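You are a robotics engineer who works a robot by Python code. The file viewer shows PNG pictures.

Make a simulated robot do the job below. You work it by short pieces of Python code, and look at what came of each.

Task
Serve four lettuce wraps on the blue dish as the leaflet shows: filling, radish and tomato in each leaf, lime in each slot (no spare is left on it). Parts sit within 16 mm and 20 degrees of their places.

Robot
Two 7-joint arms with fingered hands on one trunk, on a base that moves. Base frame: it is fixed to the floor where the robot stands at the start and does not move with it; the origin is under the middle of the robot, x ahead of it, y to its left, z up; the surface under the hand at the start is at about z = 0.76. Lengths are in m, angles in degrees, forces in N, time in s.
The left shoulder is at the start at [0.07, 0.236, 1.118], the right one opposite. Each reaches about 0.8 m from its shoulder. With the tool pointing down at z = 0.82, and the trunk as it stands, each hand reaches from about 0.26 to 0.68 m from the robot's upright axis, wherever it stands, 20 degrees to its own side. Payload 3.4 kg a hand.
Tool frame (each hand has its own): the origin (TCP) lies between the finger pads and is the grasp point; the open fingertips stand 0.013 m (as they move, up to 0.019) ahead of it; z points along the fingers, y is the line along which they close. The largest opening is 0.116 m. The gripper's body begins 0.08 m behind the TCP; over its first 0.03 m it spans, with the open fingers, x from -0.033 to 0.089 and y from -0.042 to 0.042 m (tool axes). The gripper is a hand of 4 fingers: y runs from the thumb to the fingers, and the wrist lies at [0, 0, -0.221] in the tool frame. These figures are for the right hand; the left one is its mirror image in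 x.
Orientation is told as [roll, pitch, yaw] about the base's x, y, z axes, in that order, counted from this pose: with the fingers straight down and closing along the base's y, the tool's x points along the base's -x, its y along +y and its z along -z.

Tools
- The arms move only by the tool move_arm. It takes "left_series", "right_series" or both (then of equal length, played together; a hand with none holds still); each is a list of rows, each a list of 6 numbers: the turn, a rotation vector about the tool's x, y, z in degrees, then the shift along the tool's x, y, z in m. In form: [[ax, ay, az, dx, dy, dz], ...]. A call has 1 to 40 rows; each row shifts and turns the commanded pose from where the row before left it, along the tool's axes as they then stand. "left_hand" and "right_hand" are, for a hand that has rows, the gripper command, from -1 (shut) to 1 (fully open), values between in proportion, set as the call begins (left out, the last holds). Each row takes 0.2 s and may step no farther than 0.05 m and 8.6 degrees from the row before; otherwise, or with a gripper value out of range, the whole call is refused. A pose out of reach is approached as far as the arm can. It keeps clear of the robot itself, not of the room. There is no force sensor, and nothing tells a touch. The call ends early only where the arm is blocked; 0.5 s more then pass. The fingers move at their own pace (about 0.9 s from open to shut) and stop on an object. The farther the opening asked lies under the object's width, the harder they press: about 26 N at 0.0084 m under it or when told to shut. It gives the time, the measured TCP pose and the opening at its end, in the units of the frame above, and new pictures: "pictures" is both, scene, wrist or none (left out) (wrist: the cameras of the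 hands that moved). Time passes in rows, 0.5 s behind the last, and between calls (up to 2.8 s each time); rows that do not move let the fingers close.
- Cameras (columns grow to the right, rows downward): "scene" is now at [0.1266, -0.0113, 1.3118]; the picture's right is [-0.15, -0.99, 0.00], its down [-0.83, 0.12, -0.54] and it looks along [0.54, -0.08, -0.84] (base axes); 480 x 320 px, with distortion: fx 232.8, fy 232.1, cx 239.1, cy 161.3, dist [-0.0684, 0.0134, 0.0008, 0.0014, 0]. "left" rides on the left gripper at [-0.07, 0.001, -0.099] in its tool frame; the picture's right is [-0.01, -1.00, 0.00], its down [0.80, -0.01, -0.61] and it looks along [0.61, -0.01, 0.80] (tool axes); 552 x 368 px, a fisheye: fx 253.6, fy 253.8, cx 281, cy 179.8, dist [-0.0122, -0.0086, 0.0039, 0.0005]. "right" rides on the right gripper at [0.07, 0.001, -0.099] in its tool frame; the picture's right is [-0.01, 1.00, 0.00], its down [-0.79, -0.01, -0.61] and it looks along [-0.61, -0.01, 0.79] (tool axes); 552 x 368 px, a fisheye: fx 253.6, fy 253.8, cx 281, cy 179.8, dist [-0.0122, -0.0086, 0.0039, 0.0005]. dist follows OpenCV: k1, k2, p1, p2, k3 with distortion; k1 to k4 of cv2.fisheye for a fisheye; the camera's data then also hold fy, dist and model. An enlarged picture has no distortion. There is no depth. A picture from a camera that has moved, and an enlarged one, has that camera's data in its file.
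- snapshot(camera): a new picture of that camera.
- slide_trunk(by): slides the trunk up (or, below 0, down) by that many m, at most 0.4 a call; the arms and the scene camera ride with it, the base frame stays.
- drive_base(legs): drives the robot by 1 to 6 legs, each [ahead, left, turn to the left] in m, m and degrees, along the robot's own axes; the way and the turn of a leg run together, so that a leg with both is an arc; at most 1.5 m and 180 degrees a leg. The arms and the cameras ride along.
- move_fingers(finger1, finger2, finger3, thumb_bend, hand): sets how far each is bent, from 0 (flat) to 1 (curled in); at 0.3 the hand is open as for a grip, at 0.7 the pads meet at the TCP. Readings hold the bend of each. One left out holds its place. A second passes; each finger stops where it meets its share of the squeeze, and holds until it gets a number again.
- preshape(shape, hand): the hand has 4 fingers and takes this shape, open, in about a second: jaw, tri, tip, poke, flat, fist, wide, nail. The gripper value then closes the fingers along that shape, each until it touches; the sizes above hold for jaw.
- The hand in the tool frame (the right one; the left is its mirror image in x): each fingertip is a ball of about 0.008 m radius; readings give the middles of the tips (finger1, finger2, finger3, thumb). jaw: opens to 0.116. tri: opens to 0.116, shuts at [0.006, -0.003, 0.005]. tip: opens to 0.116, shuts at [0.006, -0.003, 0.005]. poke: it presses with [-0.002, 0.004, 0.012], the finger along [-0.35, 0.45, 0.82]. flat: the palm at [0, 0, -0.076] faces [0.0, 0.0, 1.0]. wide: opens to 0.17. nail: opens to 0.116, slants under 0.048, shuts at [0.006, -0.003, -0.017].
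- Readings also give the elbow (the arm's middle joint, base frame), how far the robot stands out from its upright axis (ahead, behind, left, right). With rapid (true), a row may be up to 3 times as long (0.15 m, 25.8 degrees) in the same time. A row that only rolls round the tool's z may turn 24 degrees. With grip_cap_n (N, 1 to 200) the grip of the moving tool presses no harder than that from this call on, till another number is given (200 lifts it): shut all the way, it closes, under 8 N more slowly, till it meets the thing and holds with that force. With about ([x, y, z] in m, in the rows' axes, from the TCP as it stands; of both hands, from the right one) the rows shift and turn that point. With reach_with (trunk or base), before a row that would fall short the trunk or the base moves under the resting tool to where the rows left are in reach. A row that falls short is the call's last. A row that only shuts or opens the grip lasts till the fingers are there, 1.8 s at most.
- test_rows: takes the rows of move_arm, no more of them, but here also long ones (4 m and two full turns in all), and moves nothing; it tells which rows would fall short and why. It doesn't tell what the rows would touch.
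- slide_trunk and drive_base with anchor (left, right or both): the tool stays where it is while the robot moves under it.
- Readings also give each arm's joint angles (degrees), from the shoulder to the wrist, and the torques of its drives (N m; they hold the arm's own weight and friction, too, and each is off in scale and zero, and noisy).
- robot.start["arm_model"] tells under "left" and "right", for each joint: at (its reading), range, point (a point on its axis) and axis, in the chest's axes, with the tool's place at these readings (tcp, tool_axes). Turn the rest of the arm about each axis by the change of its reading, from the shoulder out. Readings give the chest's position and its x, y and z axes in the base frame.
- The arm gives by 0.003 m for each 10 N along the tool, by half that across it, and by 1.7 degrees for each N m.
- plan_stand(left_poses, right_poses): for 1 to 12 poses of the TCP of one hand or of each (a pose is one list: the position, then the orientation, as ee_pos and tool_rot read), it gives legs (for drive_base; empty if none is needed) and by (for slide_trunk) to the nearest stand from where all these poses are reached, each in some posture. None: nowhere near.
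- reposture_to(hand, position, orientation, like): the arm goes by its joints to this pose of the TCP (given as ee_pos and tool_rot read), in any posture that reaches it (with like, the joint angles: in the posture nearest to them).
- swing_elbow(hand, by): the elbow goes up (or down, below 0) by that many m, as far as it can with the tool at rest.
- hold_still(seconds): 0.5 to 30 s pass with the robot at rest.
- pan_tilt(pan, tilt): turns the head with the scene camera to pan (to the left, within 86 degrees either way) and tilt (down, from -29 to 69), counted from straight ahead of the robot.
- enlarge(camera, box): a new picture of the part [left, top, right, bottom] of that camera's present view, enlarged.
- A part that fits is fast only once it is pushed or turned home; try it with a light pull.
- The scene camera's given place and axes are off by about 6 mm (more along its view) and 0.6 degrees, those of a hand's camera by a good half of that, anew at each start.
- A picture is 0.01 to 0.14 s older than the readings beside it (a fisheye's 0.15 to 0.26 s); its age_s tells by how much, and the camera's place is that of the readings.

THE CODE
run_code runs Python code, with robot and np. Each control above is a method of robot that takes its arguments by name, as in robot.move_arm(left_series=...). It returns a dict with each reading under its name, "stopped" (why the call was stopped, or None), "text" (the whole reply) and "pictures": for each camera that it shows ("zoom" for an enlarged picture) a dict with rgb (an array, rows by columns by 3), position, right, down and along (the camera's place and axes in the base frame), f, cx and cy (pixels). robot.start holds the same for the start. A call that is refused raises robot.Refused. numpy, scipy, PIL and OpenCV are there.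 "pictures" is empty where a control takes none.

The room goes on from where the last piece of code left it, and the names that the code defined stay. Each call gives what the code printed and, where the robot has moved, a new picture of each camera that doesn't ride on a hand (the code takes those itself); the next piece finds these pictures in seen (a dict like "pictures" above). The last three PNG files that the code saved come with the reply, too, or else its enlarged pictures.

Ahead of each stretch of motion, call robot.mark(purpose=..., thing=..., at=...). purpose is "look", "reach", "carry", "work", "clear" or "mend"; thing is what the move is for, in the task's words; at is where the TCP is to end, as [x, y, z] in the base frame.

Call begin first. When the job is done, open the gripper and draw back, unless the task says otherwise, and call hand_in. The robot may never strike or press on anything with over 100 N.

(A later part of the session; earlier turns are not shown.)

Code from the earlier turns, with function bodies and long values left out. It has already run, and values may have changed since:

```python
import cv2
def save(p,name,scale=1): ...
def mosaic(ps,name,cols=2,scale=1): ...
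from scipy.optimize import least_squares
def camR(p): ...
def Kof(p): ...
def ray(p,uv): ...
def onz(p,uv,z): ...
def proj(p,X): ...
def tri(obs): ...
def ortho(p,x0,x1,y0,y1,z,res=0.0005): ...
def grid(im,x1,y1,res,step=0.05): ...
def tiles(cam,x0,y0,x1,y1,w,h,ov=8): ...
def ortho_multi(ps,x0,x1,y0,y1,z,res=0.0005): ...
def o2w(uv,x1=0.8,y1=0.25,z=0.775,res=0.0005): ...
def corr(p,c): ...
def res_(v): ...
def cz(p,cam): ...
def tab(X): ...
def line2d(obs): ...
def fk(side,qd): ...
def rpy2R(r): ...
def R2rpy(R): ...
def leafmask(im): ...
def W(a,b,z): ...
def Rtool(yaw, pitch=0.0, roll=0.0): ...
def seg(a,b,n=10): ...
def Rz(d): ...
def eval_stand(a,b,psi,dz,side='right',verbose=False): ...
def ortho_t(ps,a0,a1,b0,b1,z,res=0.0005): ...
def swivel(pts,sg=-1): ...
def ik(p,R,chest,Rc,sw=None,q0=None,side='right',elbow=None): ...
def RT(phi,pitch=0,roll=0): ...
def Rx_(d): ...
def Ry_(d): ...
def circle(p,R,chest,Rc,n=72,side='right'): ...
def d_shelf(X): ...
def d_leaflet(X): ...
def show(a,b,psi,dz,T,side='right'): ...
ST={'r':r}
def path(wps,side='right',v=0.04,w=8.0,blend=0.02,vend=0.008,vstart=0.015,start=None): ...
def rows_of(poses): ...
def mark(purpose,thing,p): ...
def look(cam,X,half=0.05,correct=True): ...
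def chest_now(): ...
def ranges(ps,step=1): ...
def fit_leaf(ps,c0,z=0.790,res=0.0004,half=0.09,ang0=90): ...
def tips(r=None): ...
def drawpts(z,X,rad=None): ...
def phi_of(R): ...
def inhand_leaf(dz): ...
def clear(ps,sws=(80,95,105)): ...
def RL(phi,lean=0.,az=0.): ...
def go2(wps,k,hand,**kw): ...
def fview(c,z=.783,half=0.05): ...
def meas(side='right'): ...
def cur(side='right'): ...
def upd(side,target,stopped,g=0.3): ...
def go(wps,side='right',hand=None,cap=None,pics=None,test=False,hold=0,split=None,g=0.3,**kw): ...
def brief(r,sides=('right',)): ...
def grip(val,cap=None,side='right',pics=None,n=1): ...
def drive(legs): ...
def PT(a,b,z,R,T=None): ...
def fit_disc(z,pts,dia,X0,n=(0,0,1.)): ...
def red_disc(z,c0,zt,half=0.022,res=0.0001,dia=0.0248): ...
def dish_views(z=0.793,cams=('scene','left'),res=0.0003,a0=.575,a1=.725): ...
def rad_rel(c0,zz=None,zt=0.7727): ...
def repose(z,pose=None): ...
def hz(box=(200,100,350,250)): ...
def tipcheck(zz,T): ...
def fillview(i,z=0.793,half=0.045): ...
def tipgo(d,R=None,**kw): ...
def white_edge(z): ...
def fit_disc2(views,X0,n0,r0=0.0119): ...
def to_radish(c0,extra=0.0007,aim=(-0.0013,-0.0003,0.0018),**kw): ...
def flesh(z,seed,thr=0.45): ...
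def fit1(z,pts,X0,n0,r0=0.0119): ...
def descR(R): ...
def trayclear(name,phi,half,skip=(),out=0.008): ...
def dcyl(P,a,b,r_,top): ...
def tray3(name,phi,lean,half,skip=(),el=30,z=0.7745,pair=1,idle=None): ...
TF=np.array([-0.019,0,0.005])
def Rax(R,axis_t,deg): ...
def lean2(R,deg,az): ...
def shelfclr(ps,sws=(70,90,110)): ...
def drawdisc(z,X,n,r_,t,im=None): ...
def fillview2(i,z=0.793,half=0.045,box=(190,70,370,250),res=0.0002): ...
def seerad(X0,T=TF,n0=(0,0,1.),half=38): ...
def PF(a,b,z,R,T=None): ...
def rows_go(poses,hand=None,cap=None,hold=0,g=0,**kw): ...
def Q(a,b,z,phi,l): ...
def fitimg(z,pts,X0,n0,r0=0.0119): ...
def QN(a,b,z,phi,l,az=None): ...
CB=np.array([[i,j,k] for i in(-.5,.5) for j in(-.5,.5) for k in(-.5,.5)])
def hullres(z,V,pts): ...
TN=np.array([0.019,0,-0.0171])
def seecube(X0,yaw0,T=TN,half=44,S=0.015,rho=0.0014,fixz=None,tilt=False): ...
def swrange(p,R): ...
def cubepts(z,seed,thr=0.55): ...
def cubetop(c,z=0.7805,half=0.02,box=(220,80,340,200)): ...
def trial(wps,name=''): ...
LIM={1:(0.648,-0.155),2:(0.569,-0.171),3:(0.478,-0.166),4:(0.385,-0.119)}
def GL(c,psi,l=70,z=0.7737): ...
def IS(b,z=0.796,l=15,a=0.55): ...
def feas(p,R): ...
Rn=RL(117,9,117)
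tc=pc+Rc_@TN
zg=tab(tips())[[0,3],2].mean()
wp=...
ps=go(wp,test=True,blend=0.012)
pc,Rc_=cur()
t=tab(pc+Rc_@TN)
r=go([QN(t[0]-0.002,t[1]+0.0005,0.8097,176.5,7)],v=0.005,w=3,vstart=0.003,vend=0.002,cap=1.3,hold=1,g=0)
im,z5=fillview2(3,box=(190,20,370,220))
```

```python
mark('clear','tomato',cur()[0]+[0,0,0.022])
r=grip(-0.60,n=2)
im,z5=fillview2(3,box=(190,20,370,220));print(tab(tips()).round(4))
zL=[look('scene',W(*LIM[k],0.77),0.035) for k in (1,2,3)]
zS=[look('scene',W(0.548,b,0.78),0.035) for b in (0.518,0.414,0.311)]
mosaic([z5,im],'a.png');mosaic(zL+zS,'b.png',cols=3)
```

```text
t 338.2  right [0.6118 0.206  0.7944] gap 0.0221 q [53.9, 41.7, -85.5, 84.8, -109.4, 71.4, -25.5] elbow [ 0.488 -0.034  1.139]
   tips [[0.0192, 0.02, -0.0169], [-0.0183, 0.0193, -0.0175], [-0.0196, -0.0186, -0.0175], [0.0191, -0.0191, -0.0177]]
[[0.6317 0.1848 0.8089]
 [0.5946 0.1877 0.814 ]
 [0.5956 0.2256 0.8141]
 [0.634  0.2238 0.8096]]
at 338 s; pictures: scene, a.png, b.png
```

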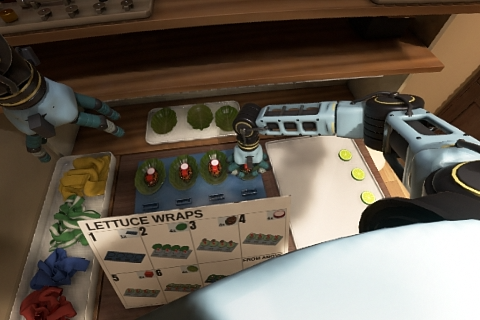

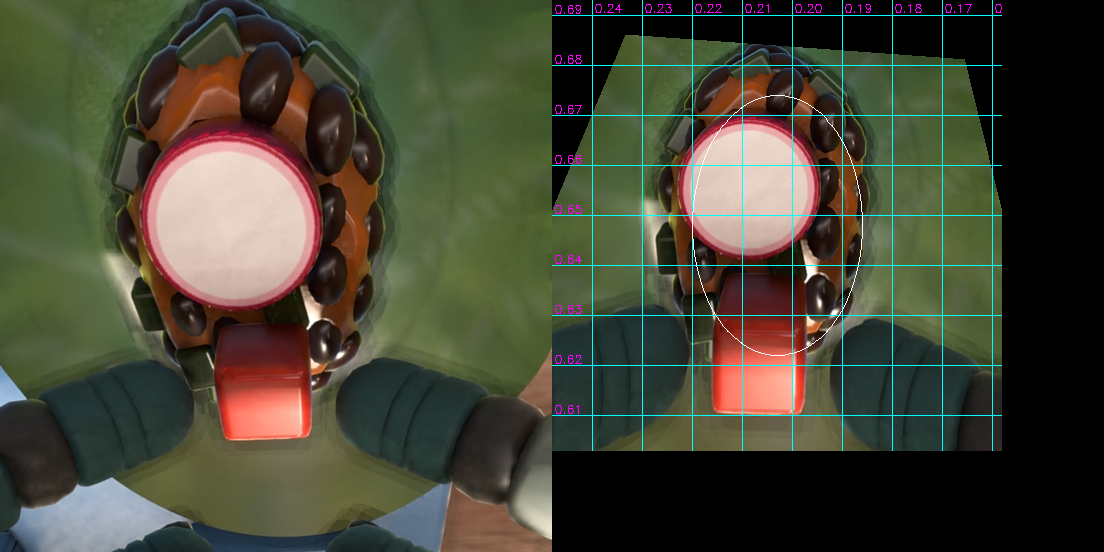

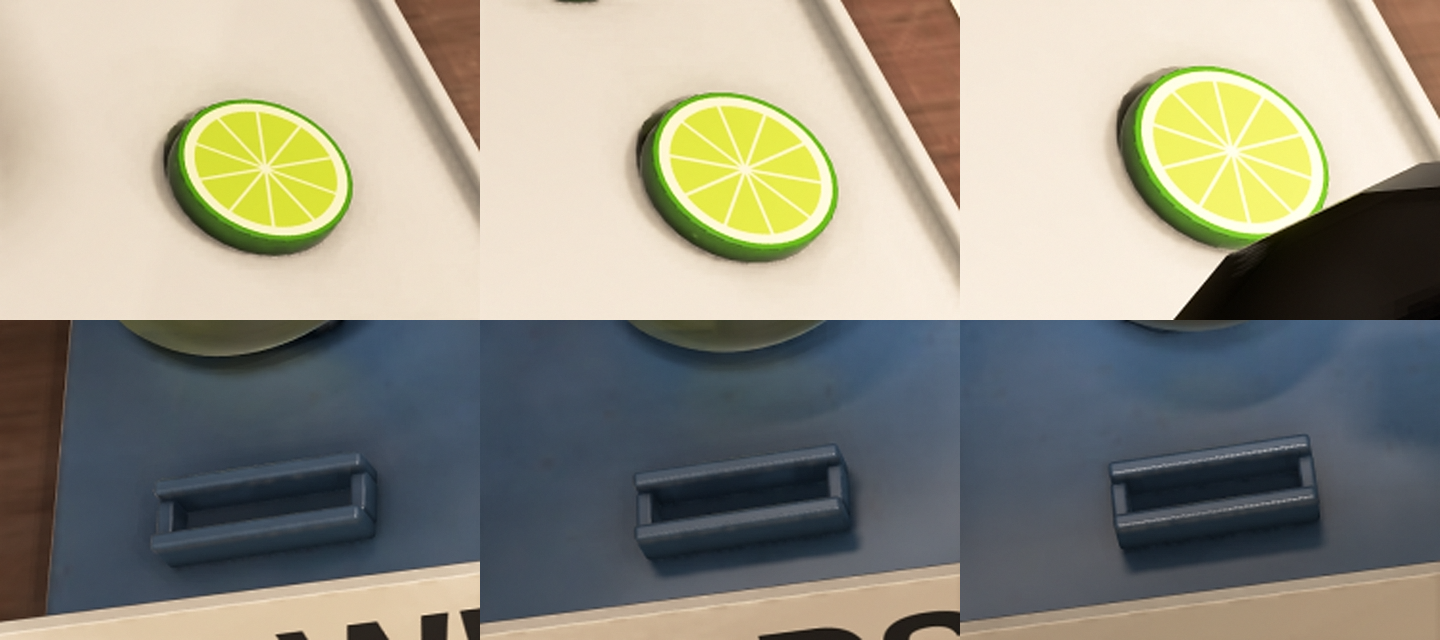

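```python
def greenmask(z):
    f=np.asarray(z['rgb']).astype(float);return ((f[...,1]-f[...,2])/(f[...,1]+10)>0.35)&(f[...,1]>f[...,0]*0.93)
def limepts(z,seed,mask=None):
    m=(greenmask(z) if mask is None else mask).astype(np.uint8);m=cv2.morphologyEx(m,cv2.MORPH_CLOSE,np.ones((5,5),np.uint8));m=cv2.morphologyEx(m,cv2.MORPH_OPEN,np.ones((2,2),np.uint8))
    cs,_=cv2.findContours(m,cv2.RETR_EXTERNAL,cv2.CHAIN_APPROX_NONE);c=max(cs,key=lambda c:cv2.pointPolygonTest(cv2.convexHull(c),(float(seed[0]),float(seed[1])),True));return c[::3,0].astype(float)
A36=np.radians(np.arange(0,360,5))[:,None]
def cylV(X,n,r_,th):
    u=np.cross(n,[0.9,0.3,0.1]);u/=np.linalg.norm(u);v=np.cross(n,u);C=r_*(np.cos(A36)*u+np.sin(A36)*v);return np.r_[X+C+n*th/2,X+C-n*th/2]
ims=[]
for k,z in zip((1,2),zL):
    pts=limepts(z,proj(z,W(*LIM[k],0.7735)))
    so=least_squares(lambda x:hullres(z,cylV(W(x[0],x[1],0.7655+x[3]/2),np.array([0,0,1.]),x[2],x[3]),pts)[0],[*LIM[k],0.0225,0.008],x_scale=0.002,loss='soft_l1');print(k,so.x.round(4),np.abs(so.fun).mean())
    im=np.array(z['rgb']).astype(np.uint8);x=so.x;cv2.polylines(im,[hullres(z,cylV(W(x[0],x[1],0.7655+x[3]/2),np.array([0,0,1.]),x[2],x[3]),pts)[1].round().astype(np.int32)],True,(255,0,255),1);ims.append(im)
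so_=[grid(ortho_t([z],0.525,0.57,b-0.035,b+0.035,0.784,0.00012),0.57,b+0.035,0.00012,0.01) for z,b in zip(zS,(0.518,0.414,0.311))]
mosaic(ims,'a.png');mosaic(so_,'b.png',cols=3)
```

```text
1 [ 0.647  -0.1595  0.0227  0.0065] 1.1734423447410411
2 [ 0.5666 -0.1751  0.0229  0.0062] 1.3311731783147869
at 338 s; pictures: a.png, b.png
```

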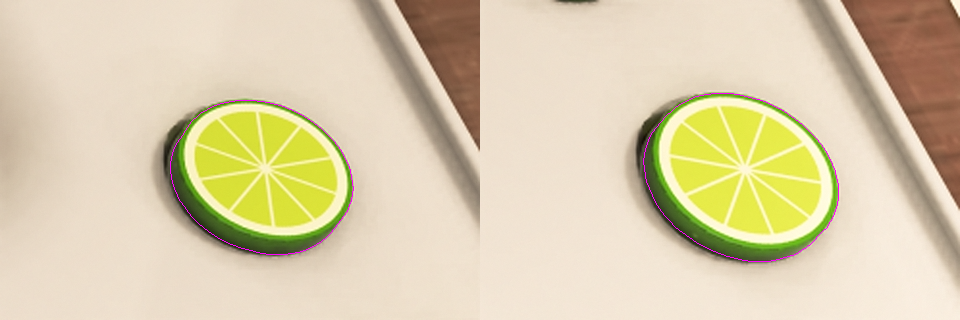

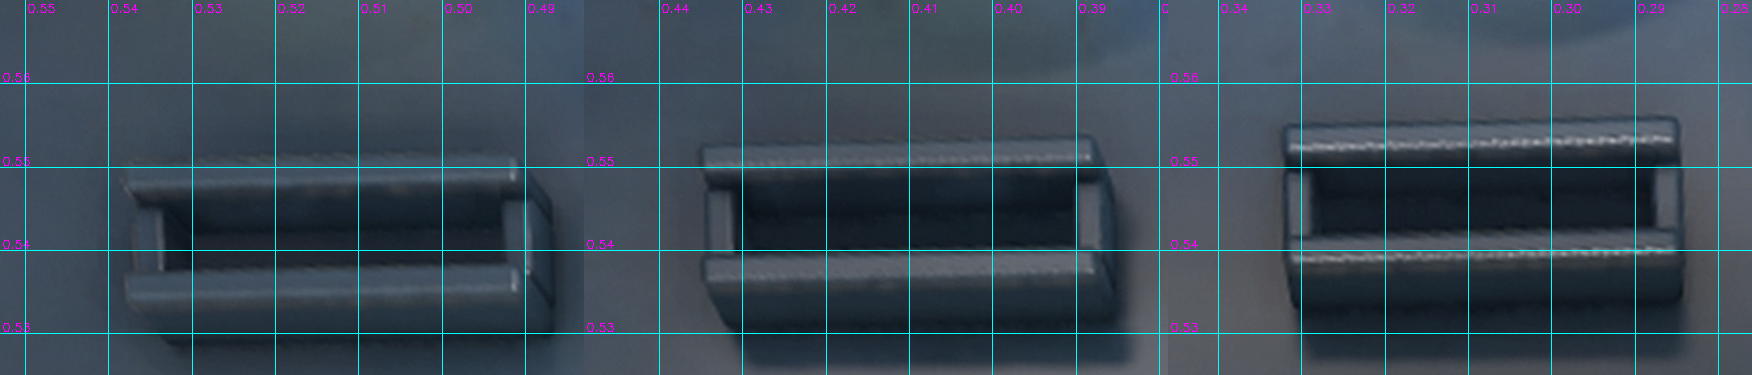

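```python
p,R=meas();Xb=p+R@[-0.045,0,-0.125]
zb1=look('scene',Xb,0.05);zb2=look('left',Xb,0.06)
def boxim(z,lo,hi):
    im=cv2.resize(np.array(z['rgb']).astype(np.uint8),None,fx=1.5,fy=1.5);V=p+(np.array(lo)+(CB+0.5)*(np.array(hi)-lo))@R.T;uv=proj(z,V)*1.5
    for i in range(8):
        for j in range(i):
            if np.sum(CB[i]!=CB[j])==1: cv2.line(im,tuple(uv[i].astype(int)),tuple(uv[j].astype(int)),(0,255,255),1)
    return im
mosaic([boxim(z,(-0.06,-0.008,-0.15),(-0.03,0.008,-0.11)) for z in (zb1,zb2)],'a.png')
```

```text
at 338 s; pictures: a.png
```

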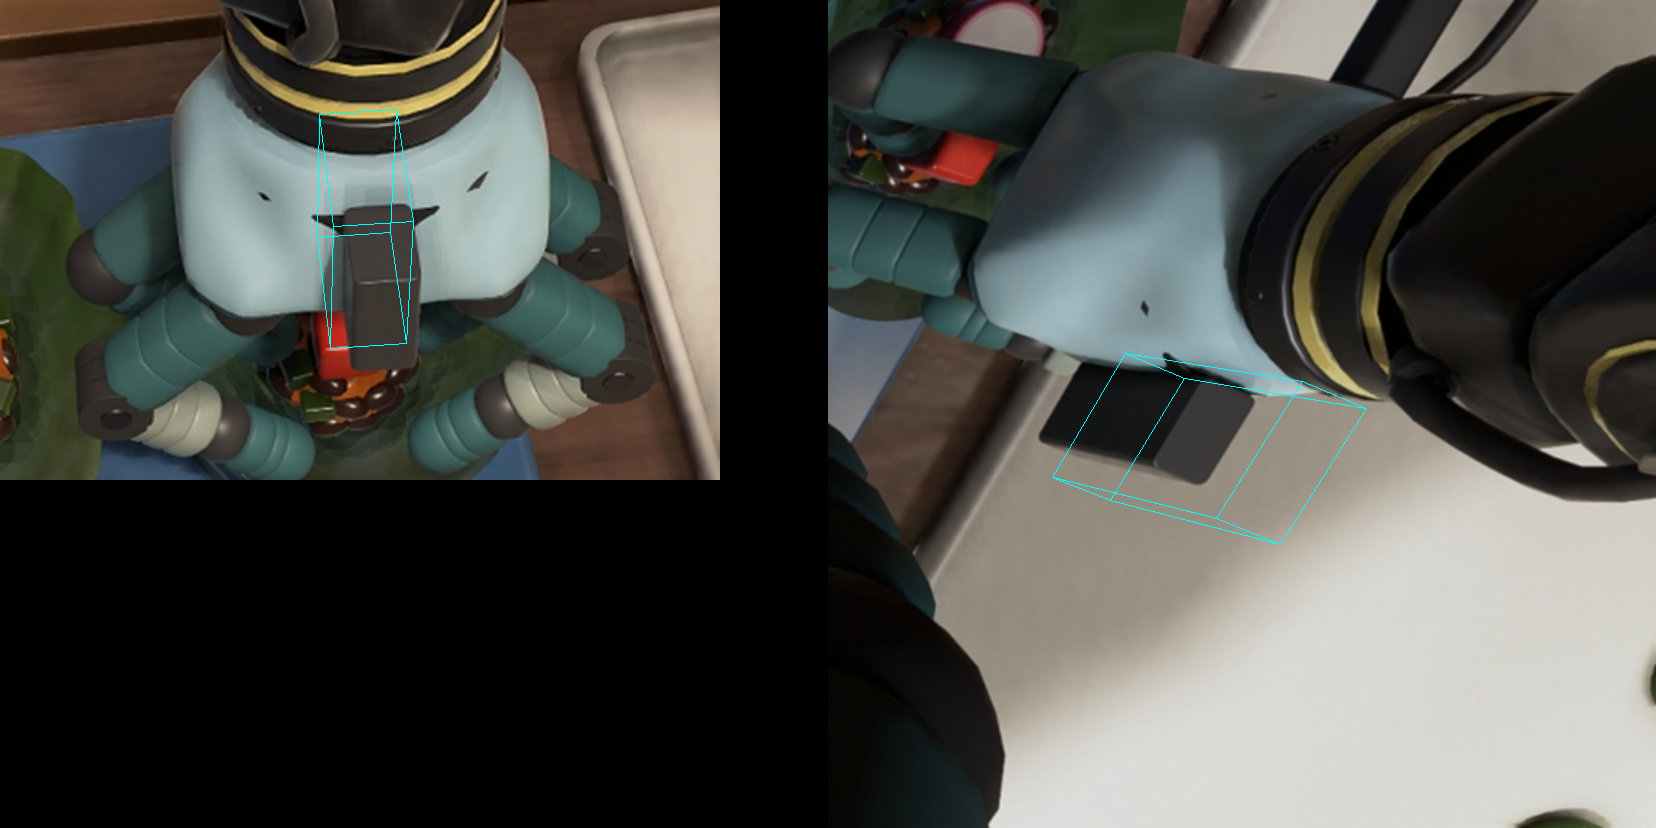

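```python
for a_,b_ in (((352,368),(212,438)),((354,283),(327,463)),((417,281),(375,484))):
    X,e=tri([(zb1,np.array(a_)/1.5),(zb2,np.array(b_)/1.5)]);print((R.T@(X-p)).round(4),e)
pc,Rc_=cur();t=tab(pc+Rc_@TN)
up=[QN(t[0],t[1],0.83,176,6),(W(0.58,0.10,0.85),RL(150,0,0))]
LIM={1:(0.649,-0.156),2:(0.569,-0.172),3:(0.478,-0.166),4:(0.385,-0.119)}
for k in (4,3):
    for psi in (-80,-95,-110,-125):
        for l in (62,68):
            print(k,psi,l,tab(GL(LIM[k],psi,l)[0]-0.2215*GL(LIM[k],psi,l)[1][:,2]).round(3),end=' ')
            trial(up+[PF(0.5,-0.02,0.84,RL(psi+190,30,psi+5),TF),GL(LIM[k],psi,l,0.80),GL(LIM[k],psi,l)],'')
            f_=feas(*GL(LIM[k],psi,l));print('     ',[x for x in f_[8:].split(' | ') if x.split(':')[0] in('80','100','120','140')])
```

```text
[-0.0518 -0.0018 -0.0933] [array([ 1.6, -3.3]), array([-4.2,  1.2])]
[-0.0518 -0.0019 -0.1232] [array([ 2. , -4.4]), array([-5.9,  1.5])]
[-0.0522  0.0113 -0.123 ] [array([ 2.1, -4.6]), array([-6.2,  1.6])]
4 -80 62 [0.352 0.069 0.897]  -> every row is in reach
      ['120:[33, 60, -115, 109, -157, 107, 96]', '140:[56, 49, -144, 109, -141, 99, 110]']
4 -80 68 [0.35  0.081 0.876]  -> every row is in reach
      ['120:[40, 52, -125, 104, -149, 110, 102]']
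4 -95 62 [0.402 0.071 0.897]  -> every row is in reach
      ['100:[9, 61, -79, 106, -156, 111, 88]', '120:[43, 59, -119, 106, -139, 103, 102]', '140:[63, 47, -146, 106, -125, 91, 112]']
4 -95 68 [0.403 0.083 0.876]  -> every row is in reach
      ['100:[17, 57, -89, 100, -152, 114, 92]', '120:[44, 52, -123, 100, -134, 106, 104]', '140:[61, 41, -147, 100, -119, 94, 113]']
4 -110 62 [0.45  0.061 0.897]  -> every row is in reach
      ['100:[12, 61, -74, 100, -143, 110, 92]', '120:[44, 60, -114, 100, -126, 99, 102]', '140:[66, 50, -144, 100, -112, 87, 109]']
4 -110 68 [0.454 0.072 0.876]  -> every row is in reach
      ['100:[18, 57, -81, 95, -140, 113, 93]', '120:[45, 54, -117, 95, -122, 103, 103]', '140:[63, 44, -143, 95, -107, 90, 109]']
4 -125 62 [0.495 0.038 0.897]  -> every row is in reach
      ['100:[11, 61, -66, 94, -131, 109, 94]', '120:[43, 62, -108, 94, -115, 98, 101]', '140:[66, 53, -140, 94, -101, 84, 106]']
4 -125 68 [0.501 0.047 0.876]  -> every row is in reach
      ['100:[17, 57, -73, 87, -130, 113, 94]', '120:[43, 56, -109, 87, -112, 102, 101]', '140:[62, 48, -138, 87, -97, 89, 104]']
3 -80 62 [0.445 0.022 0.897]  -> every row is in reach
      ['120:[24, 67, -92, 100, -164, 99, 75]', '140:[58, 60, -134, 100, -149, 93, 89]']
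3 -80 68 [0.443 0.034 0.876]  -> every row is in reach
      ['80:[-21, 47, -31, 95, 161, 103, 49]', '120:[28, 62, -98, 95, -163, 104, 78]', '140:[55, 55, -133, 95, -146, 98, 91]']
3 -95 62 [0.495 0.024 0.897]  -> every row is in reach
      ['100:[6, 61, -60, 93, -161, 104, 68]', '120:[38, 64, -102, 93, -144, 98, 81]', '140:[64, 56, -138, 93, -129, 89, 91]']
3 -95 68 [0.496 0.036 0.876]  -> every row is in reach
      ['100:[12, 57, -68, 88, -162, 109, 70]', '120:[39, 58, -105, 88, -144, 103, 82]', '140:[61, 51, -136, 88, -127, 93, 92]']
3 -110 62 [0.543 0.014 0.897]  -> every row is in reach
      ['100:[15, 59, -65, 85, -147, 106, 73]', '120:[44, 61, -103, 85, -129, 97, 83]', '140:[66, 54, -137, 85, -114, 87, 89]']
3 -110 68 [0.547 0.025 0.876]  -> every row is in reach
      ['100:[20, 55, -70, 78, -147, 110, 74]', '120:[43, 56, -105, 78, -129, 102, 83]', '140:[62, 49, -135, 78, -112, 91, 89]']
3 -125 62 [ 0.588 -0.009  0.897]  -> every row is in reach
      ['80:[5, 49, -37, 74, -155, 113, 66]', '100:[21, 57, -66, 74, -135, 107, 75]', '120:[45, 58, -101, 74, -117, 98, 82]', '140:[64, 52, -133, 74, -100, 87, 86]']
3 -125 68 [0.594 0.    0.876]  -> every row is in reach
      ['100:[25, 52, -70, 66, -136, 110, 75]', '120:[44, 53, -102, 66, -117, 102, 81]', '140:[60, 48, -130, 66, -99, 92, 84]']
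at 338 s; pictures: scene
```

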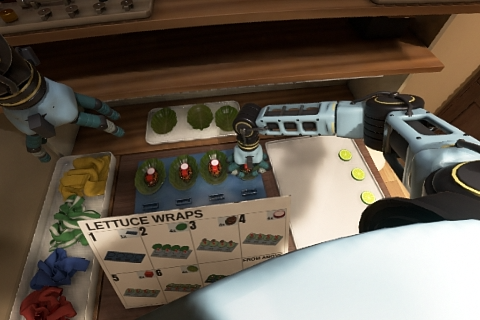

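```python
def fingers(**kw):
    c=cur();r=robot.move_fingers(hand='right',**kw);ST['r']=r;print('t',r['time_s'],r['stopped'] or '',r['right_shape'],r['right_bend'],r['right_fingertips'],r['right_finger_gap']);return r
wp=[QN(t[0],t[1],0.832,176,6),(W(0.565,0.06,0.842),RL(135,12,-70))]
ps=go(wp,test=True,blend=0.010);shelfclr(ps,sws=(80,110))
mark('reach','lime',GL(LIM[3],-110,68)[0])
r=go(wp,blend=0.010,vstart=0.005,vend=0.015,cap=2)
r=fingers(finger1=0.41,thumb_bend=0.41,finger2=0.505,finger3=0.505)
w=repose(robot.snapshot(camera='right')['pictures']['right']);save(w,'a.png',2)
```

```text
9 rows: every row is in reach
sw 80 shelf 0.019 leaflet 0.088 qend [  18.   65.  -50.  117. -135.   84.   19.] L 0.352
sw 110 shelf 0.019 leaflet 0.088 qend [  86.   66. -127.  117. -121.   65.   34.] L 0.352
9 rows; err mm [ 1.5 -0.4  3.8] deg [0.3 0.1 0.2] swivel 94
  t 340.5  right [0.5665 0.0596 0.8458] gap 0.0221 q [48.6, 70.8, -84.7, 117.9, -127.4, 76.2, 26.1] elbow [ 0.427 -0.145  1.196]
t 341.9  fingers [0.67, 0.68, 0.68, 0.48] [[0.019, 0.0184, -0.0165], [-0.0191, 0.0178, -0.0174], [-0.019, -0.0176, -0.0163], [0.0192, -0.0169, -0.0142]] 0.0205
at 342 s; pictures: scene, a.png
```

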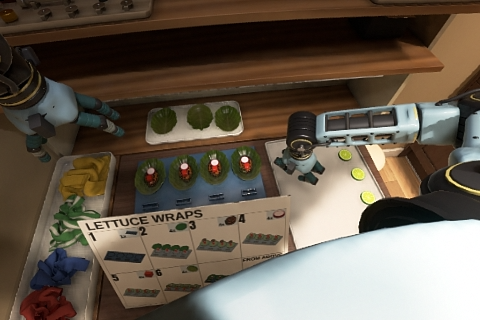

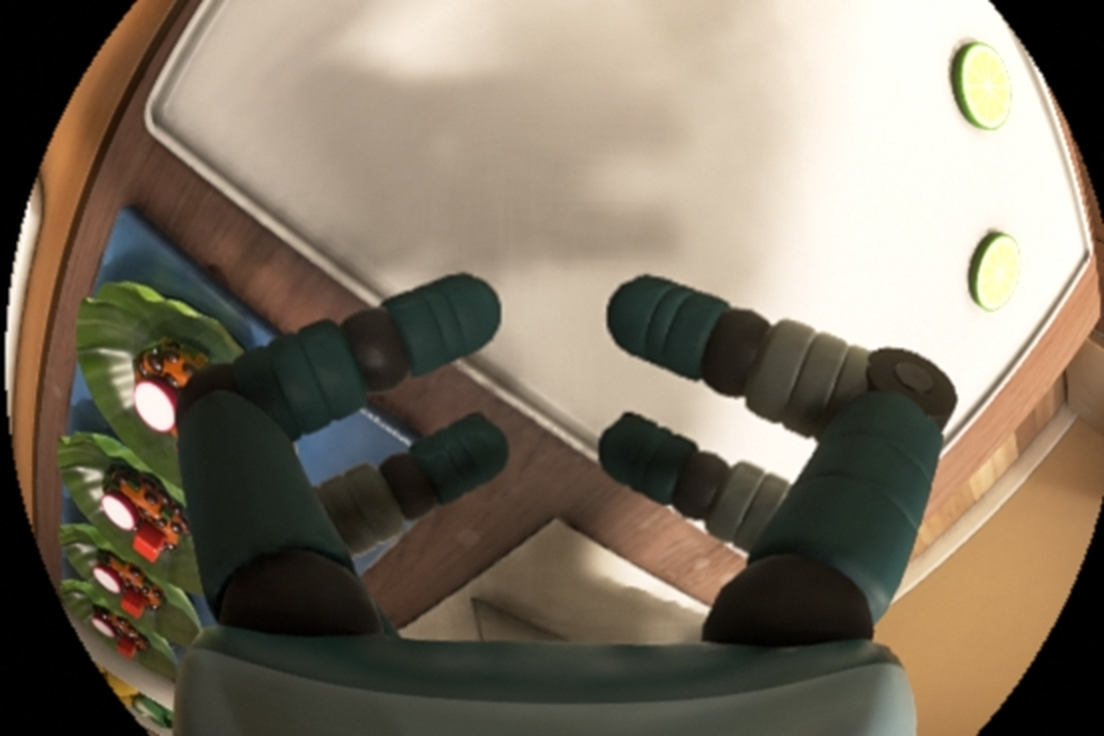

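```python
print(r['text'])
```

```text
time_s: 341.9
left_ee_pos: [0.6161, 0.4429, 1.1373]
left_tool_rot: [0.0, -14.9, 7.8]
left_finger_gap: 0.1159
left_shape: jaw
left_bend: [0.3, 0.3, 0.3, 0.3]
left_fingertips: [[-0.0189, 0.0655, 0.0047], [0.0195, 0.0659, 0.0056], [0.0194, -0.0657, 0.0049], [-0.0194, -0.0658, 0.0054]]
left_joint angles: [90.4, 42.8, -75.2, 114.8, -97.8, 98.7, -20.0]
left_joint torques: [7.68, -0.78, 7.29, 0.24, -0.41, 0.02, -0.13]
left_elbow: [0.4058, 0.6915, 1.2782]
right_ee_pos: [0.5691, -0.0247, 0.8458]
right_tool_rot: [5.0, 10.6, 127.2]
right_finger_gap: 0.0205
right_shape: fingers
right_bend: [0.67, 0.68, 0.68, 0.48]
right_fingertips: [[0.019, 0.0184, -0.0165], [-0.0191, 0.0178, -0.0174], [-0.019, -0.0176, -0.0163], [0.0192, -0.0169, -0.0142]]
right_joint angles: [48.6, 70.8, -84.7, 117.9, -127.4, 76.2, 26.1]
right_joint torques: [7.21, 4.62, 4.85, 2.39, -0.07, 0.12, 0.02]
right_elbow: [0.401, -0.2061, 1.1957]
trunk travel left (down, up): [-0.774, 0.166]
robot x, y, heading: [0.1753, 0.2578, 7.9]
stands out: [0.525, 0.263, 0.468, 0.552]
chest position: [0.1776, 0.2531, 1.2694]
chest axes: [[0.9907, 0.1359, -0.0024], [-0.1359, 0.9907, 0.0006], [0.0024, -0.0003, 1.0]]
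head pan, tilt: [-25.0, 57.9]
at 342 s; pictures: none, as the robot has not moved
```

```python
Rg=GL(LIM[3],-110,68)[1]
wp=[PF(0.505,-0.09,0.835,RL(90,45,-100),TF),PF(0.484,-0.150,0.812,RL(72,64,-110),TF)]
ps=go(wp,test=True,blend=0.012);shelfclr(ps,sws=(100,130))
r=go(wp,blend=0.012,vstart=0.012,cap=200)
print(r['right_bend'],r['right_fingertips'])
r=fingers(finger1=0.41,thumb_bend=0.41,finger2=0.505,finger3=0.505)
w=repose(robot.snapshot(camera='right')['pictures']['right']);save(w,'a.png',2)
```

```text
13 rows: every row is in reach
sw 100 shelf 0.095 leaflet 0.076 qend [  24.   62.  -72.   91. -141.  113.   74.] L 0.444
sw 130 shelf 0.095 leaflet 0.076 qend [  68.   57. -131.   91. -116.   97.   87.] L 0.444
13 rows; err mm [-0.5 -0.6 -0.6] deg [-0.1 -0.   0.1] swivel 110
  t 345.3  right [ 0.4828 -0.1544  0.8307] gap 0.0849 q [39.5, 63.9, -92.9, 92.5, -132.3, 108.1, 79.9] elbow [ 0.422 -0.131  1.158]
[0.41, 0.5, 0.5, 0.42] [[0.0185, 0.0502, 0.0043], [-0.0188, 0.0362, 0.0043], [-0.0188, -0.0372, 0.0045], [0.0185, -0.0498, 0.0041]]
t 346.3  fingers [0.41, 0.5, 0.5, 0.42] [[0.0185, 0.0502, 0.0043], [-0.0188, 0.0362, 0.0043], [-0.0188, -0.0372, 0.0045], [0.0185, -0.0498, 0.0041]] 0.0849
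at 346 s; pictures: scene, a.png
```

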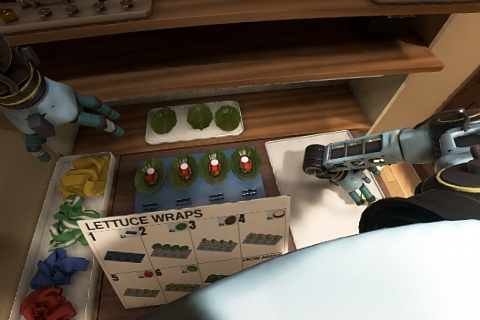

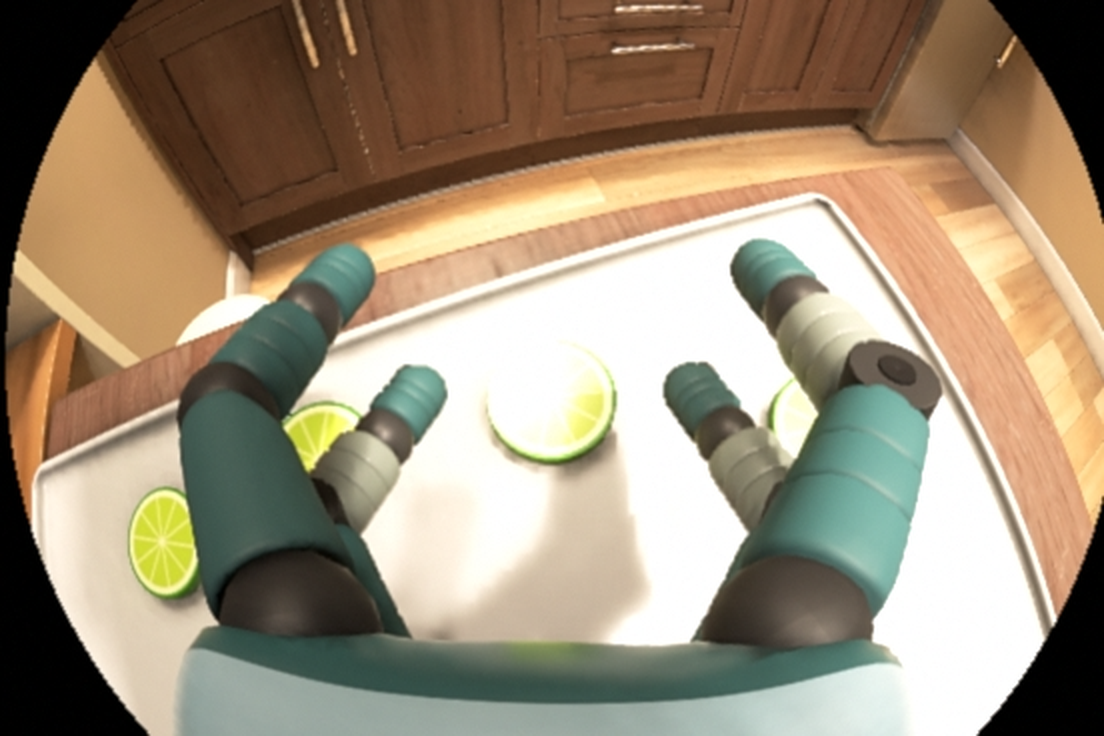

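```python
TF=np.array([-0.0188,0,0.0045])
zz=hz((235,160,320,245));zs=look('scene',W(*LIM[3],0.77),0.04)
im=grid(ortho_t([zz],0.448,0.508,-0.196,-0.136,0.773,0.00011),0.508,-0.136,0.00011,0.01)
mosaic([zz,im,zs],'a.png',cols=3);print(tab(zz['position']),tab(tips()).round(4))
```

```text
[ 0.5019 -0.1002  0.9382] [[ 0.4319 -0.1499  0.8474]
 [ 0.4495 -0.1387  0.8135]
 [ 0.5189 -0.1626  0.8112]
 [ 0.5266 -0.1821  0.8445]]
at 346 s; pictures: a.png
```

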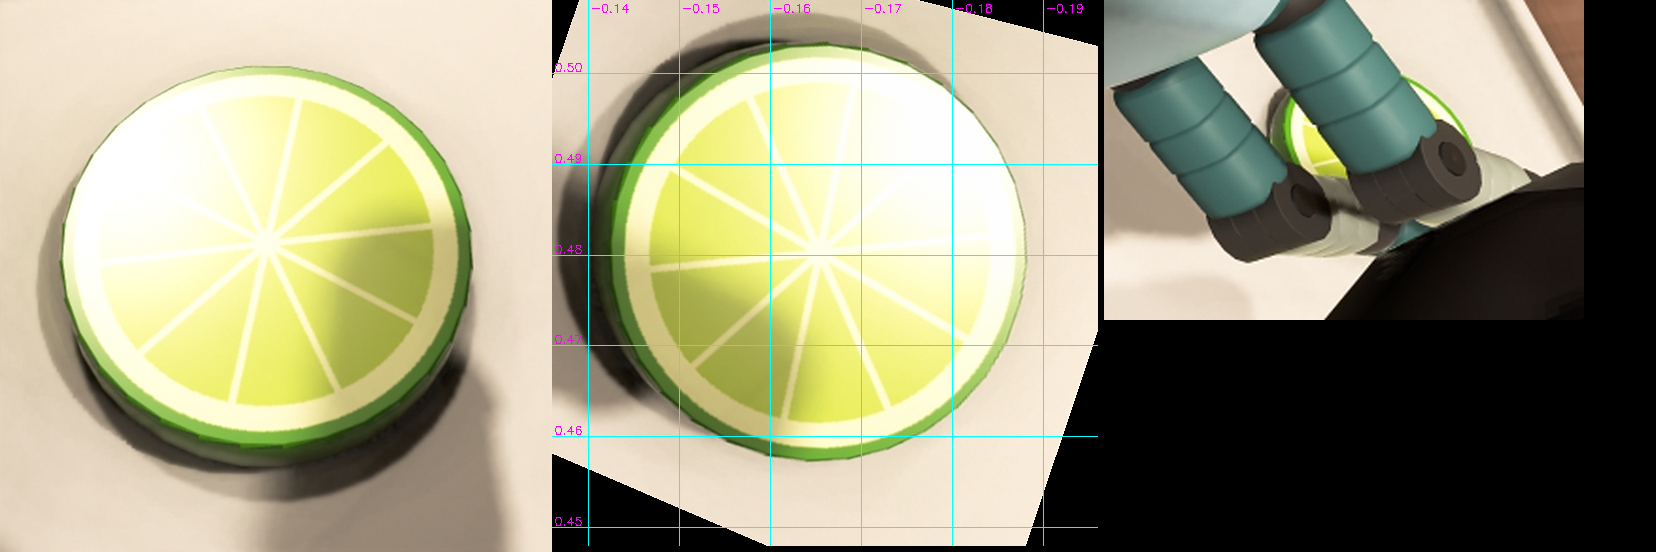

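```python
def limetop(c,z=0.7733,half=0.036,box=(205,130,350,275),res=0.00012):
    zz=hz(box);im=grid(ortho_t([zz],c[0]-half,c[0]+half,c[1]-half,c[1]+half,z,res),c[0]+half,c[1]+half,res,0.01)
    T_=tab(tips())
    for q in [T_[1],T_[2],(T_[1]+T_[2])/2]: cv2.drawMarker(im,(int((c[1]+half-q[1])/res),int((c[0]+half-q[0])/res)),(255,0,0),cv2.MARKER_CROSS,14,2)
    return im,zz
LIM[3]=(0.4803,-0.1653)
wp=[GL(LIM[3],-110,69,0.786),GL(LIM[3],-110,69,0.7738)]
r=go(wp,blend=0.005,v=0.012,vstart=0.008,vend=0.002,hold=1,cap=4,g=0)
im,zz=limetop(LIM[3])
mosaic([zz,im,look('scene',W(0.50,-0.10,0.79),0.1)],'a.png',cols=3);print(tab(tips()).round(4),r['right_fingertips'],r['right_joint torques'])
```

```text
6 rows; err mm [-0.7 -1.8  0.3] deg [-0.   0.1 -0.1] swivel 114
  t 347.9  right [ 0.4787 -0.1695  0.7933] gap 0.0849 q [36.1, 55.6, -94.7, 78.1, -134.0, 105.4, 80.5] elbow [ 0.428 -0.103  1.123]
[[ 0.4279 -0.1622  0.8091]
 [ 0.4456 -0.1545  0.7743]
 [ 0.5145 -0.1799  0.7741]
 [ 0.5219 -0.1964  0.809 ]] [[0.0185, 0.0502, 0.0043], [-0.0188, 0.0362, 0.0043], [-0.0188, -0.0372, 0.0045], [0.0185, -0.0498, 0.0041]] [6.48, 6.4, 2.46, 1.1, -0.11, 0.73, 0.08]
at 348 s; pictures: scene, a.png
```

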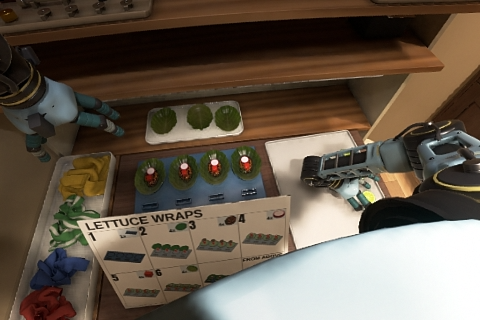

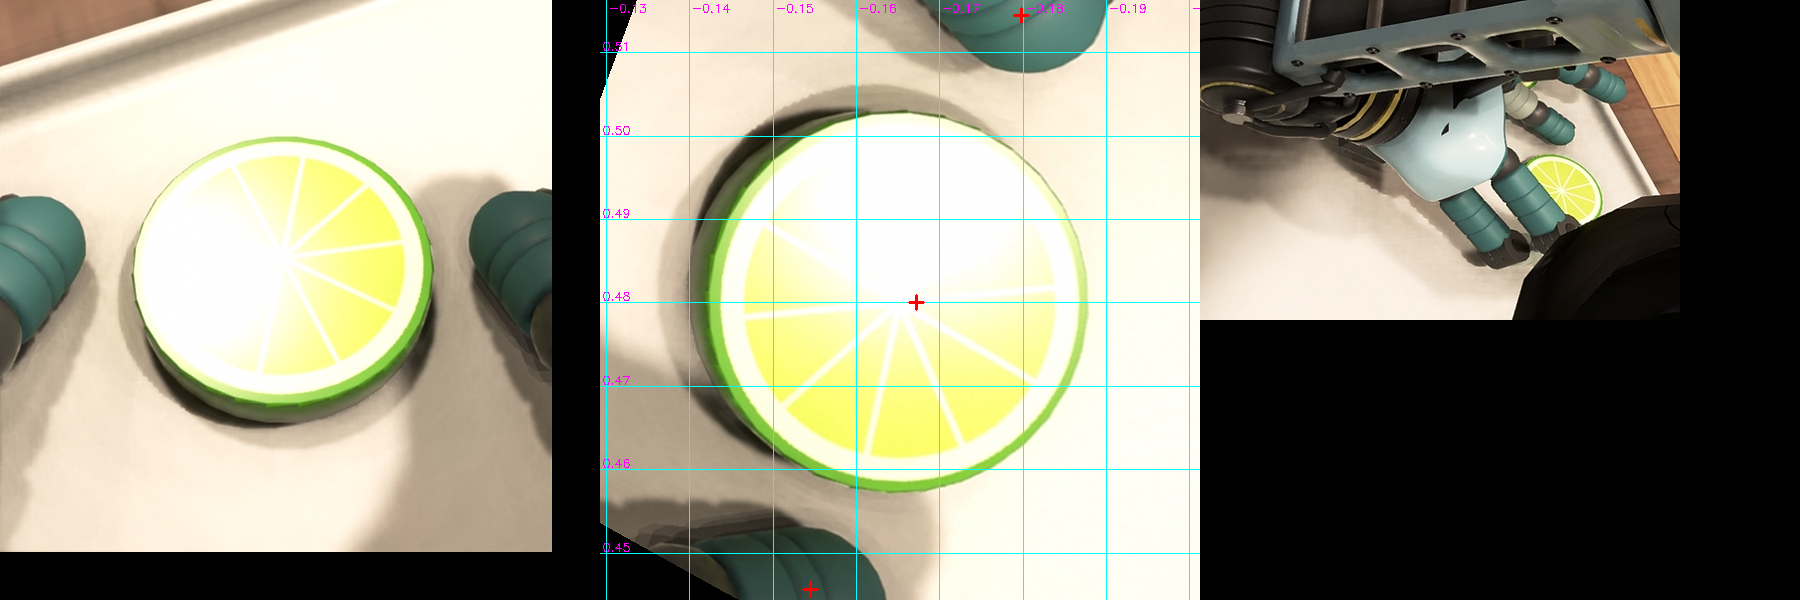

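```python
pc,Rc_=cur()
r=go([(pc+W(0.0011,0.0030,-0.0013),Rc_)],cap=3,g=0,v=0.004,vstart=0.003,vend=0.003)
print(r['right_fingertips'],r['right_joint torques'])
r=fingers(finger2=0.562,finger3=0.562)
im,zz=limetop(LIM[3])
mosaic([zz,im],'a.png');print(tab(tips()).round(4),r['right_joint torques'])
```

```text
1 rows; err mm [ 0.1 -0.7  0.2] deg [-0.2  0.1 -0. ] swivel 113
  t 348.4  right [ 0.4806 -0.1654  0.7919] gap 0.0849 q [36.2, 54.7, -94.7, 77.2, -134.0, 105.6, 80.5] elbow [ 0.426 -0.1    1.122]
[[0.0185, 0.0502, 0.0043], [-0.0188, 0.0362, 0.0043], [-0.0188, -0.0372, 0.0045], [0.0185, -0.0498, 0.0041]] [7.01, 3.28, 2.9, 1.44, 0.18, -0.5, -0.02]
t 349.3  fingers [0.41, 0.5, 0.5, 0.42] [[0.0185, 0.0502, 0.0043], [-0.0188, 0.0362, 0.0043], [-0.0188, -0.0372, 0.0045], [0.0185, -0.0498, 0.0041]] 0.0849
[[ 0.4301 -0.1577  0.8077]
 [ 0.4478 -0.1501  0.7728]
 [ 0.5167 -0.1753  0.7727]
 [ 0.5241 -0.1917  0.8077]] [5.97, 2.71, 2.85, 2.09, 0.24, -0.84, 0.03]
at 349 s; pictures: scene, a.png
```

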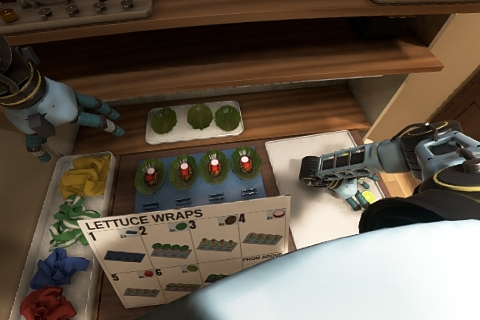

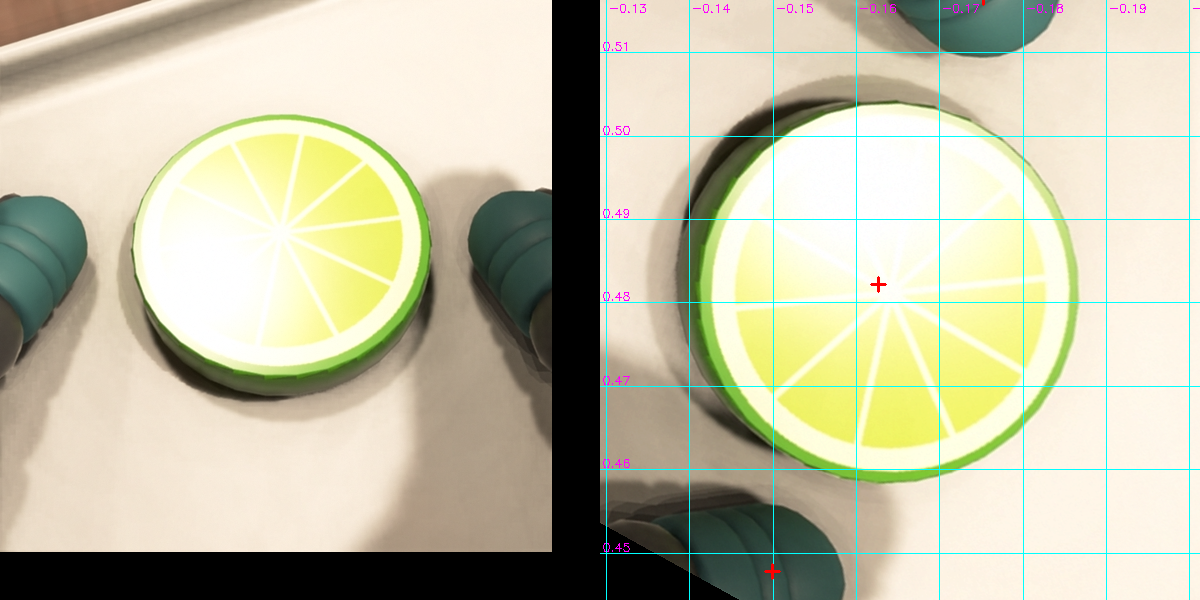

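```python
pc,Rc_=cur()
r=go([(pc+W(0,0,0.0006),Rc_)],cap=10,g=0,hold=2)
print(r['right_fingertips'],r['right_joint torques'],r['right_bend'])
im,zz=limetop(LIM[3])
mosaic([zz,im],'a.png');print(tab(tips()).round(4))
```

```text
3 rows; err mm [-0.5 -0.3  0.9] deg [0.  0.  0.1] swivel 113
  t 350.0  right [ 0.4801 -0.165   0.7932] gap 0.0849 q [36.2, 54.8, -94.7, 77.5, -134.0, 105.8, 80.6] elbow [ 0.429 -0.098  1.121]
[[0.0185, 0.0502, 0.0043], [-0.0188, 0.0362, 0.0043], [-0.0188, -0.0372, 0.0045], [0.0185, -0.0498, 0.0041]] [6.77, 4.66, 2.83, 1.65, 0.14, -0.16, -0.02] [0.41, 0.5, 0.5, 0.42]
[[ 0.4292 -0.1579  0.809 ]
 [ 0.4469 -0.1501  0.7741]
 [ 0.5159 -0.1752  0.774 ]
 [ 0.5233 -0.1917  0.809 ]]
at 350 s; pictures: scene, a.png
```

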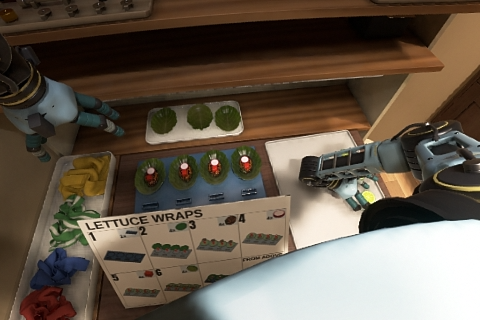

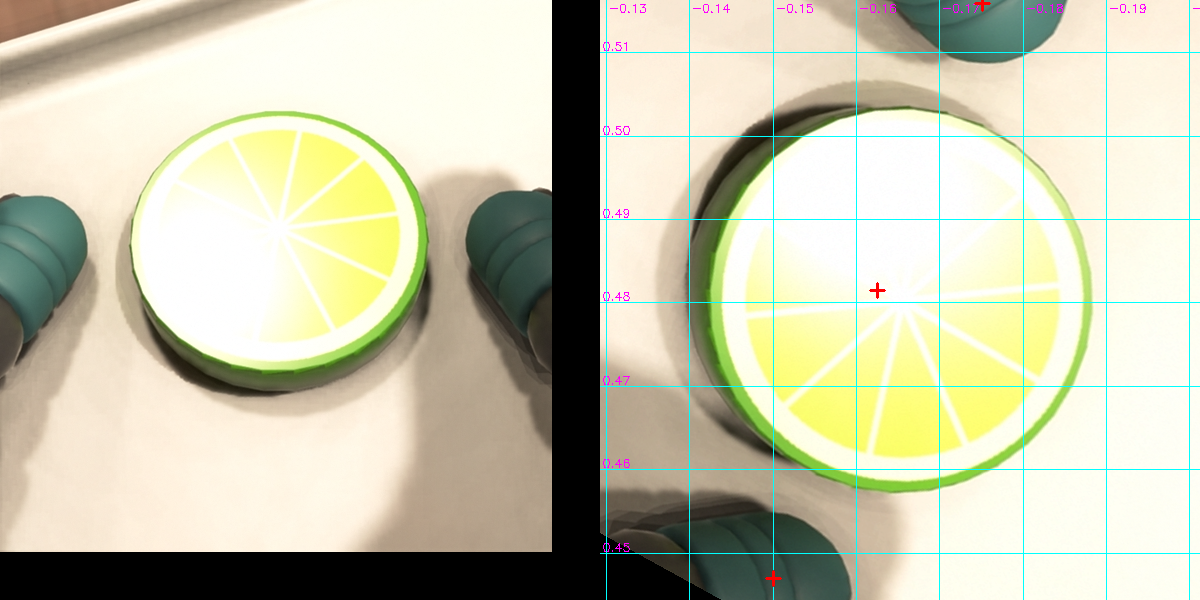

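```python
pc,Rc_=cur()
r=go([(pc+W(-0.0005,-0.0012,0.0008),Rc_)],cap=10,g=0)
print(r['right_fingertips'],r['right_joint torques'],r['right_bend'])
if r['right_fingertips'][1][1]>0.033: r=fingers(finger2=0.558,finger3=0.558)
im,zz=limetop(LIM[3])
mosaic([zz,im],'a.png');print(tab(tips()).round(4),r['right_joint torques'])
```

```text
1 rows; err mm [-1.2 -0.6  0.1] deg [0.2 0.1 0. ] swivel 113
  t 350.6  right [ 0.4789 -0.1664  0.7932] gap 0.0849 q [36.2, 55.3, -94.7, 77.9, -134.0, 105.5, 80.5] elbow [ 0.427 -0.1    1.119]
[[0.0185, 0.0502, 0.0043], [-0.0188, 0.0362, 0.0043], [-0.0188, -0.0372, 0.0045], [0.0185, -0.0498, 0.0041]] [6.41, 6.68, 2.42, 1.13, -0.07, 0.66, 0.02] [0.41, 0.5, 0.5, 0.42]
t 351.8  fingers [0.41, 0.55, 0.55, 0.42] [[0.0185, 0.0502, 0.0043], [-0.019, 0.0307, 0.0052], [-0.0185, -0.0298, 0.0038], [0.0185, -0.0498, 0.0041]] 0.0849
[[ 0.4278 -0.1597  0.809 ]
 [ 0.4504 -0.1544  0.7737]
 [ 0.5076 -0.174   0.7745]
 [ 0.5219 -0.1937  0.8089]] [6.53, 5.7, 2.77, 1.15, -0.07, 0.82, 0.03]
at 352 s; pictures: scene, a.png
```

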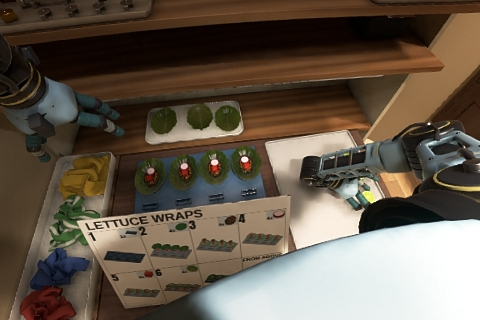

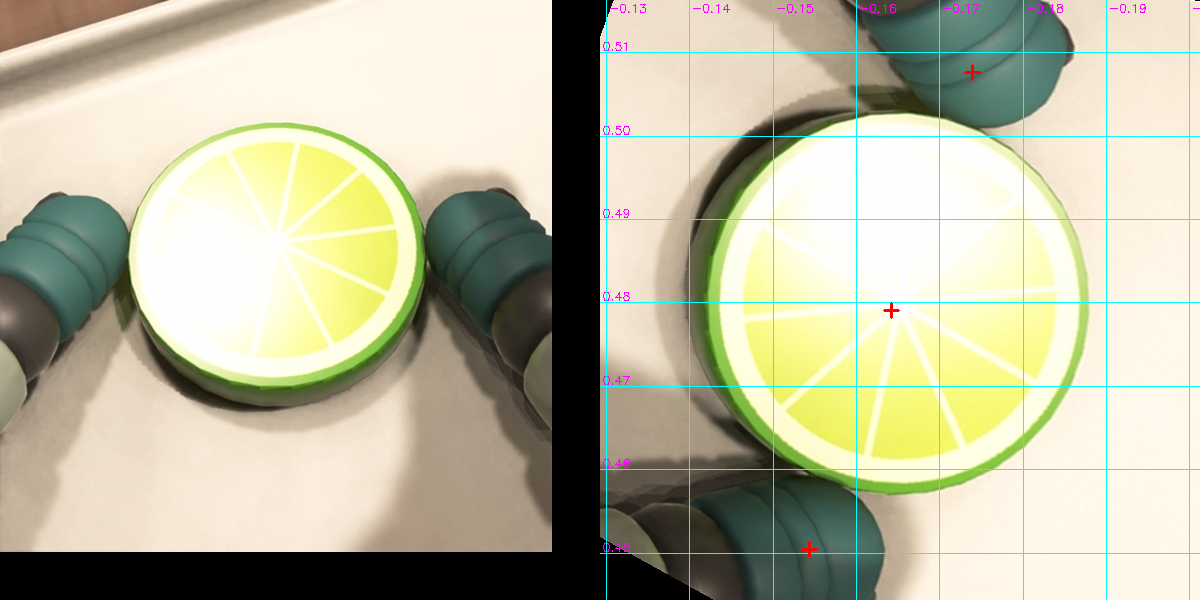

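```python
pc,Rc_=cur()
mark('carry','lime',IS(0.311)[0])
poses=[(pc+[0,0,dz],Rc_) for dz in (-0.0013,-0.0013,0.001,0.005,0.012,0.020)]
r=rows_go(poses,cap=4,hold=1,g=0.3)
print(r['right_fingertips'],r['right_joint torques'])
im,zz=limetop(LIM[3],z=0.7933)
mosaic([zz,im,look('scene',W(0.48,-0.165,0.79),0.05)],'a.png',cols=3);print(tab(tips()).round(4))
```

```text
7 rows; err mm [-1.8 -0.6 -1.8]
  t 353.5  right [ 0.4783 -0.1664  0.8113] gap 0.0849 q [37.3, 58.8, -94.2, 83.8, -133.7, 108.2, 81.2] elbow [ 0.425 -0.114  1.136]
[[0.0185, 0.0502, 0.0043], [-0.019, 0.0307, 0.0052], [-0.0186, -0.0293, 0.0044], [0.0185, -0.0498, 0.0041]] [7.02, 5.55, 2.86, 0.66, -0.05, 0.88, -0.05]
[[ 0.4274 -0.1594  0.827 ]
 [ 0.4501 -0.154   0.7917]
 [ 0.5067 -0.1739  0.7923]
 [ 0.5215 -0.1934  0.827 ]]
at 354 s; pictures: scene, a.png
```

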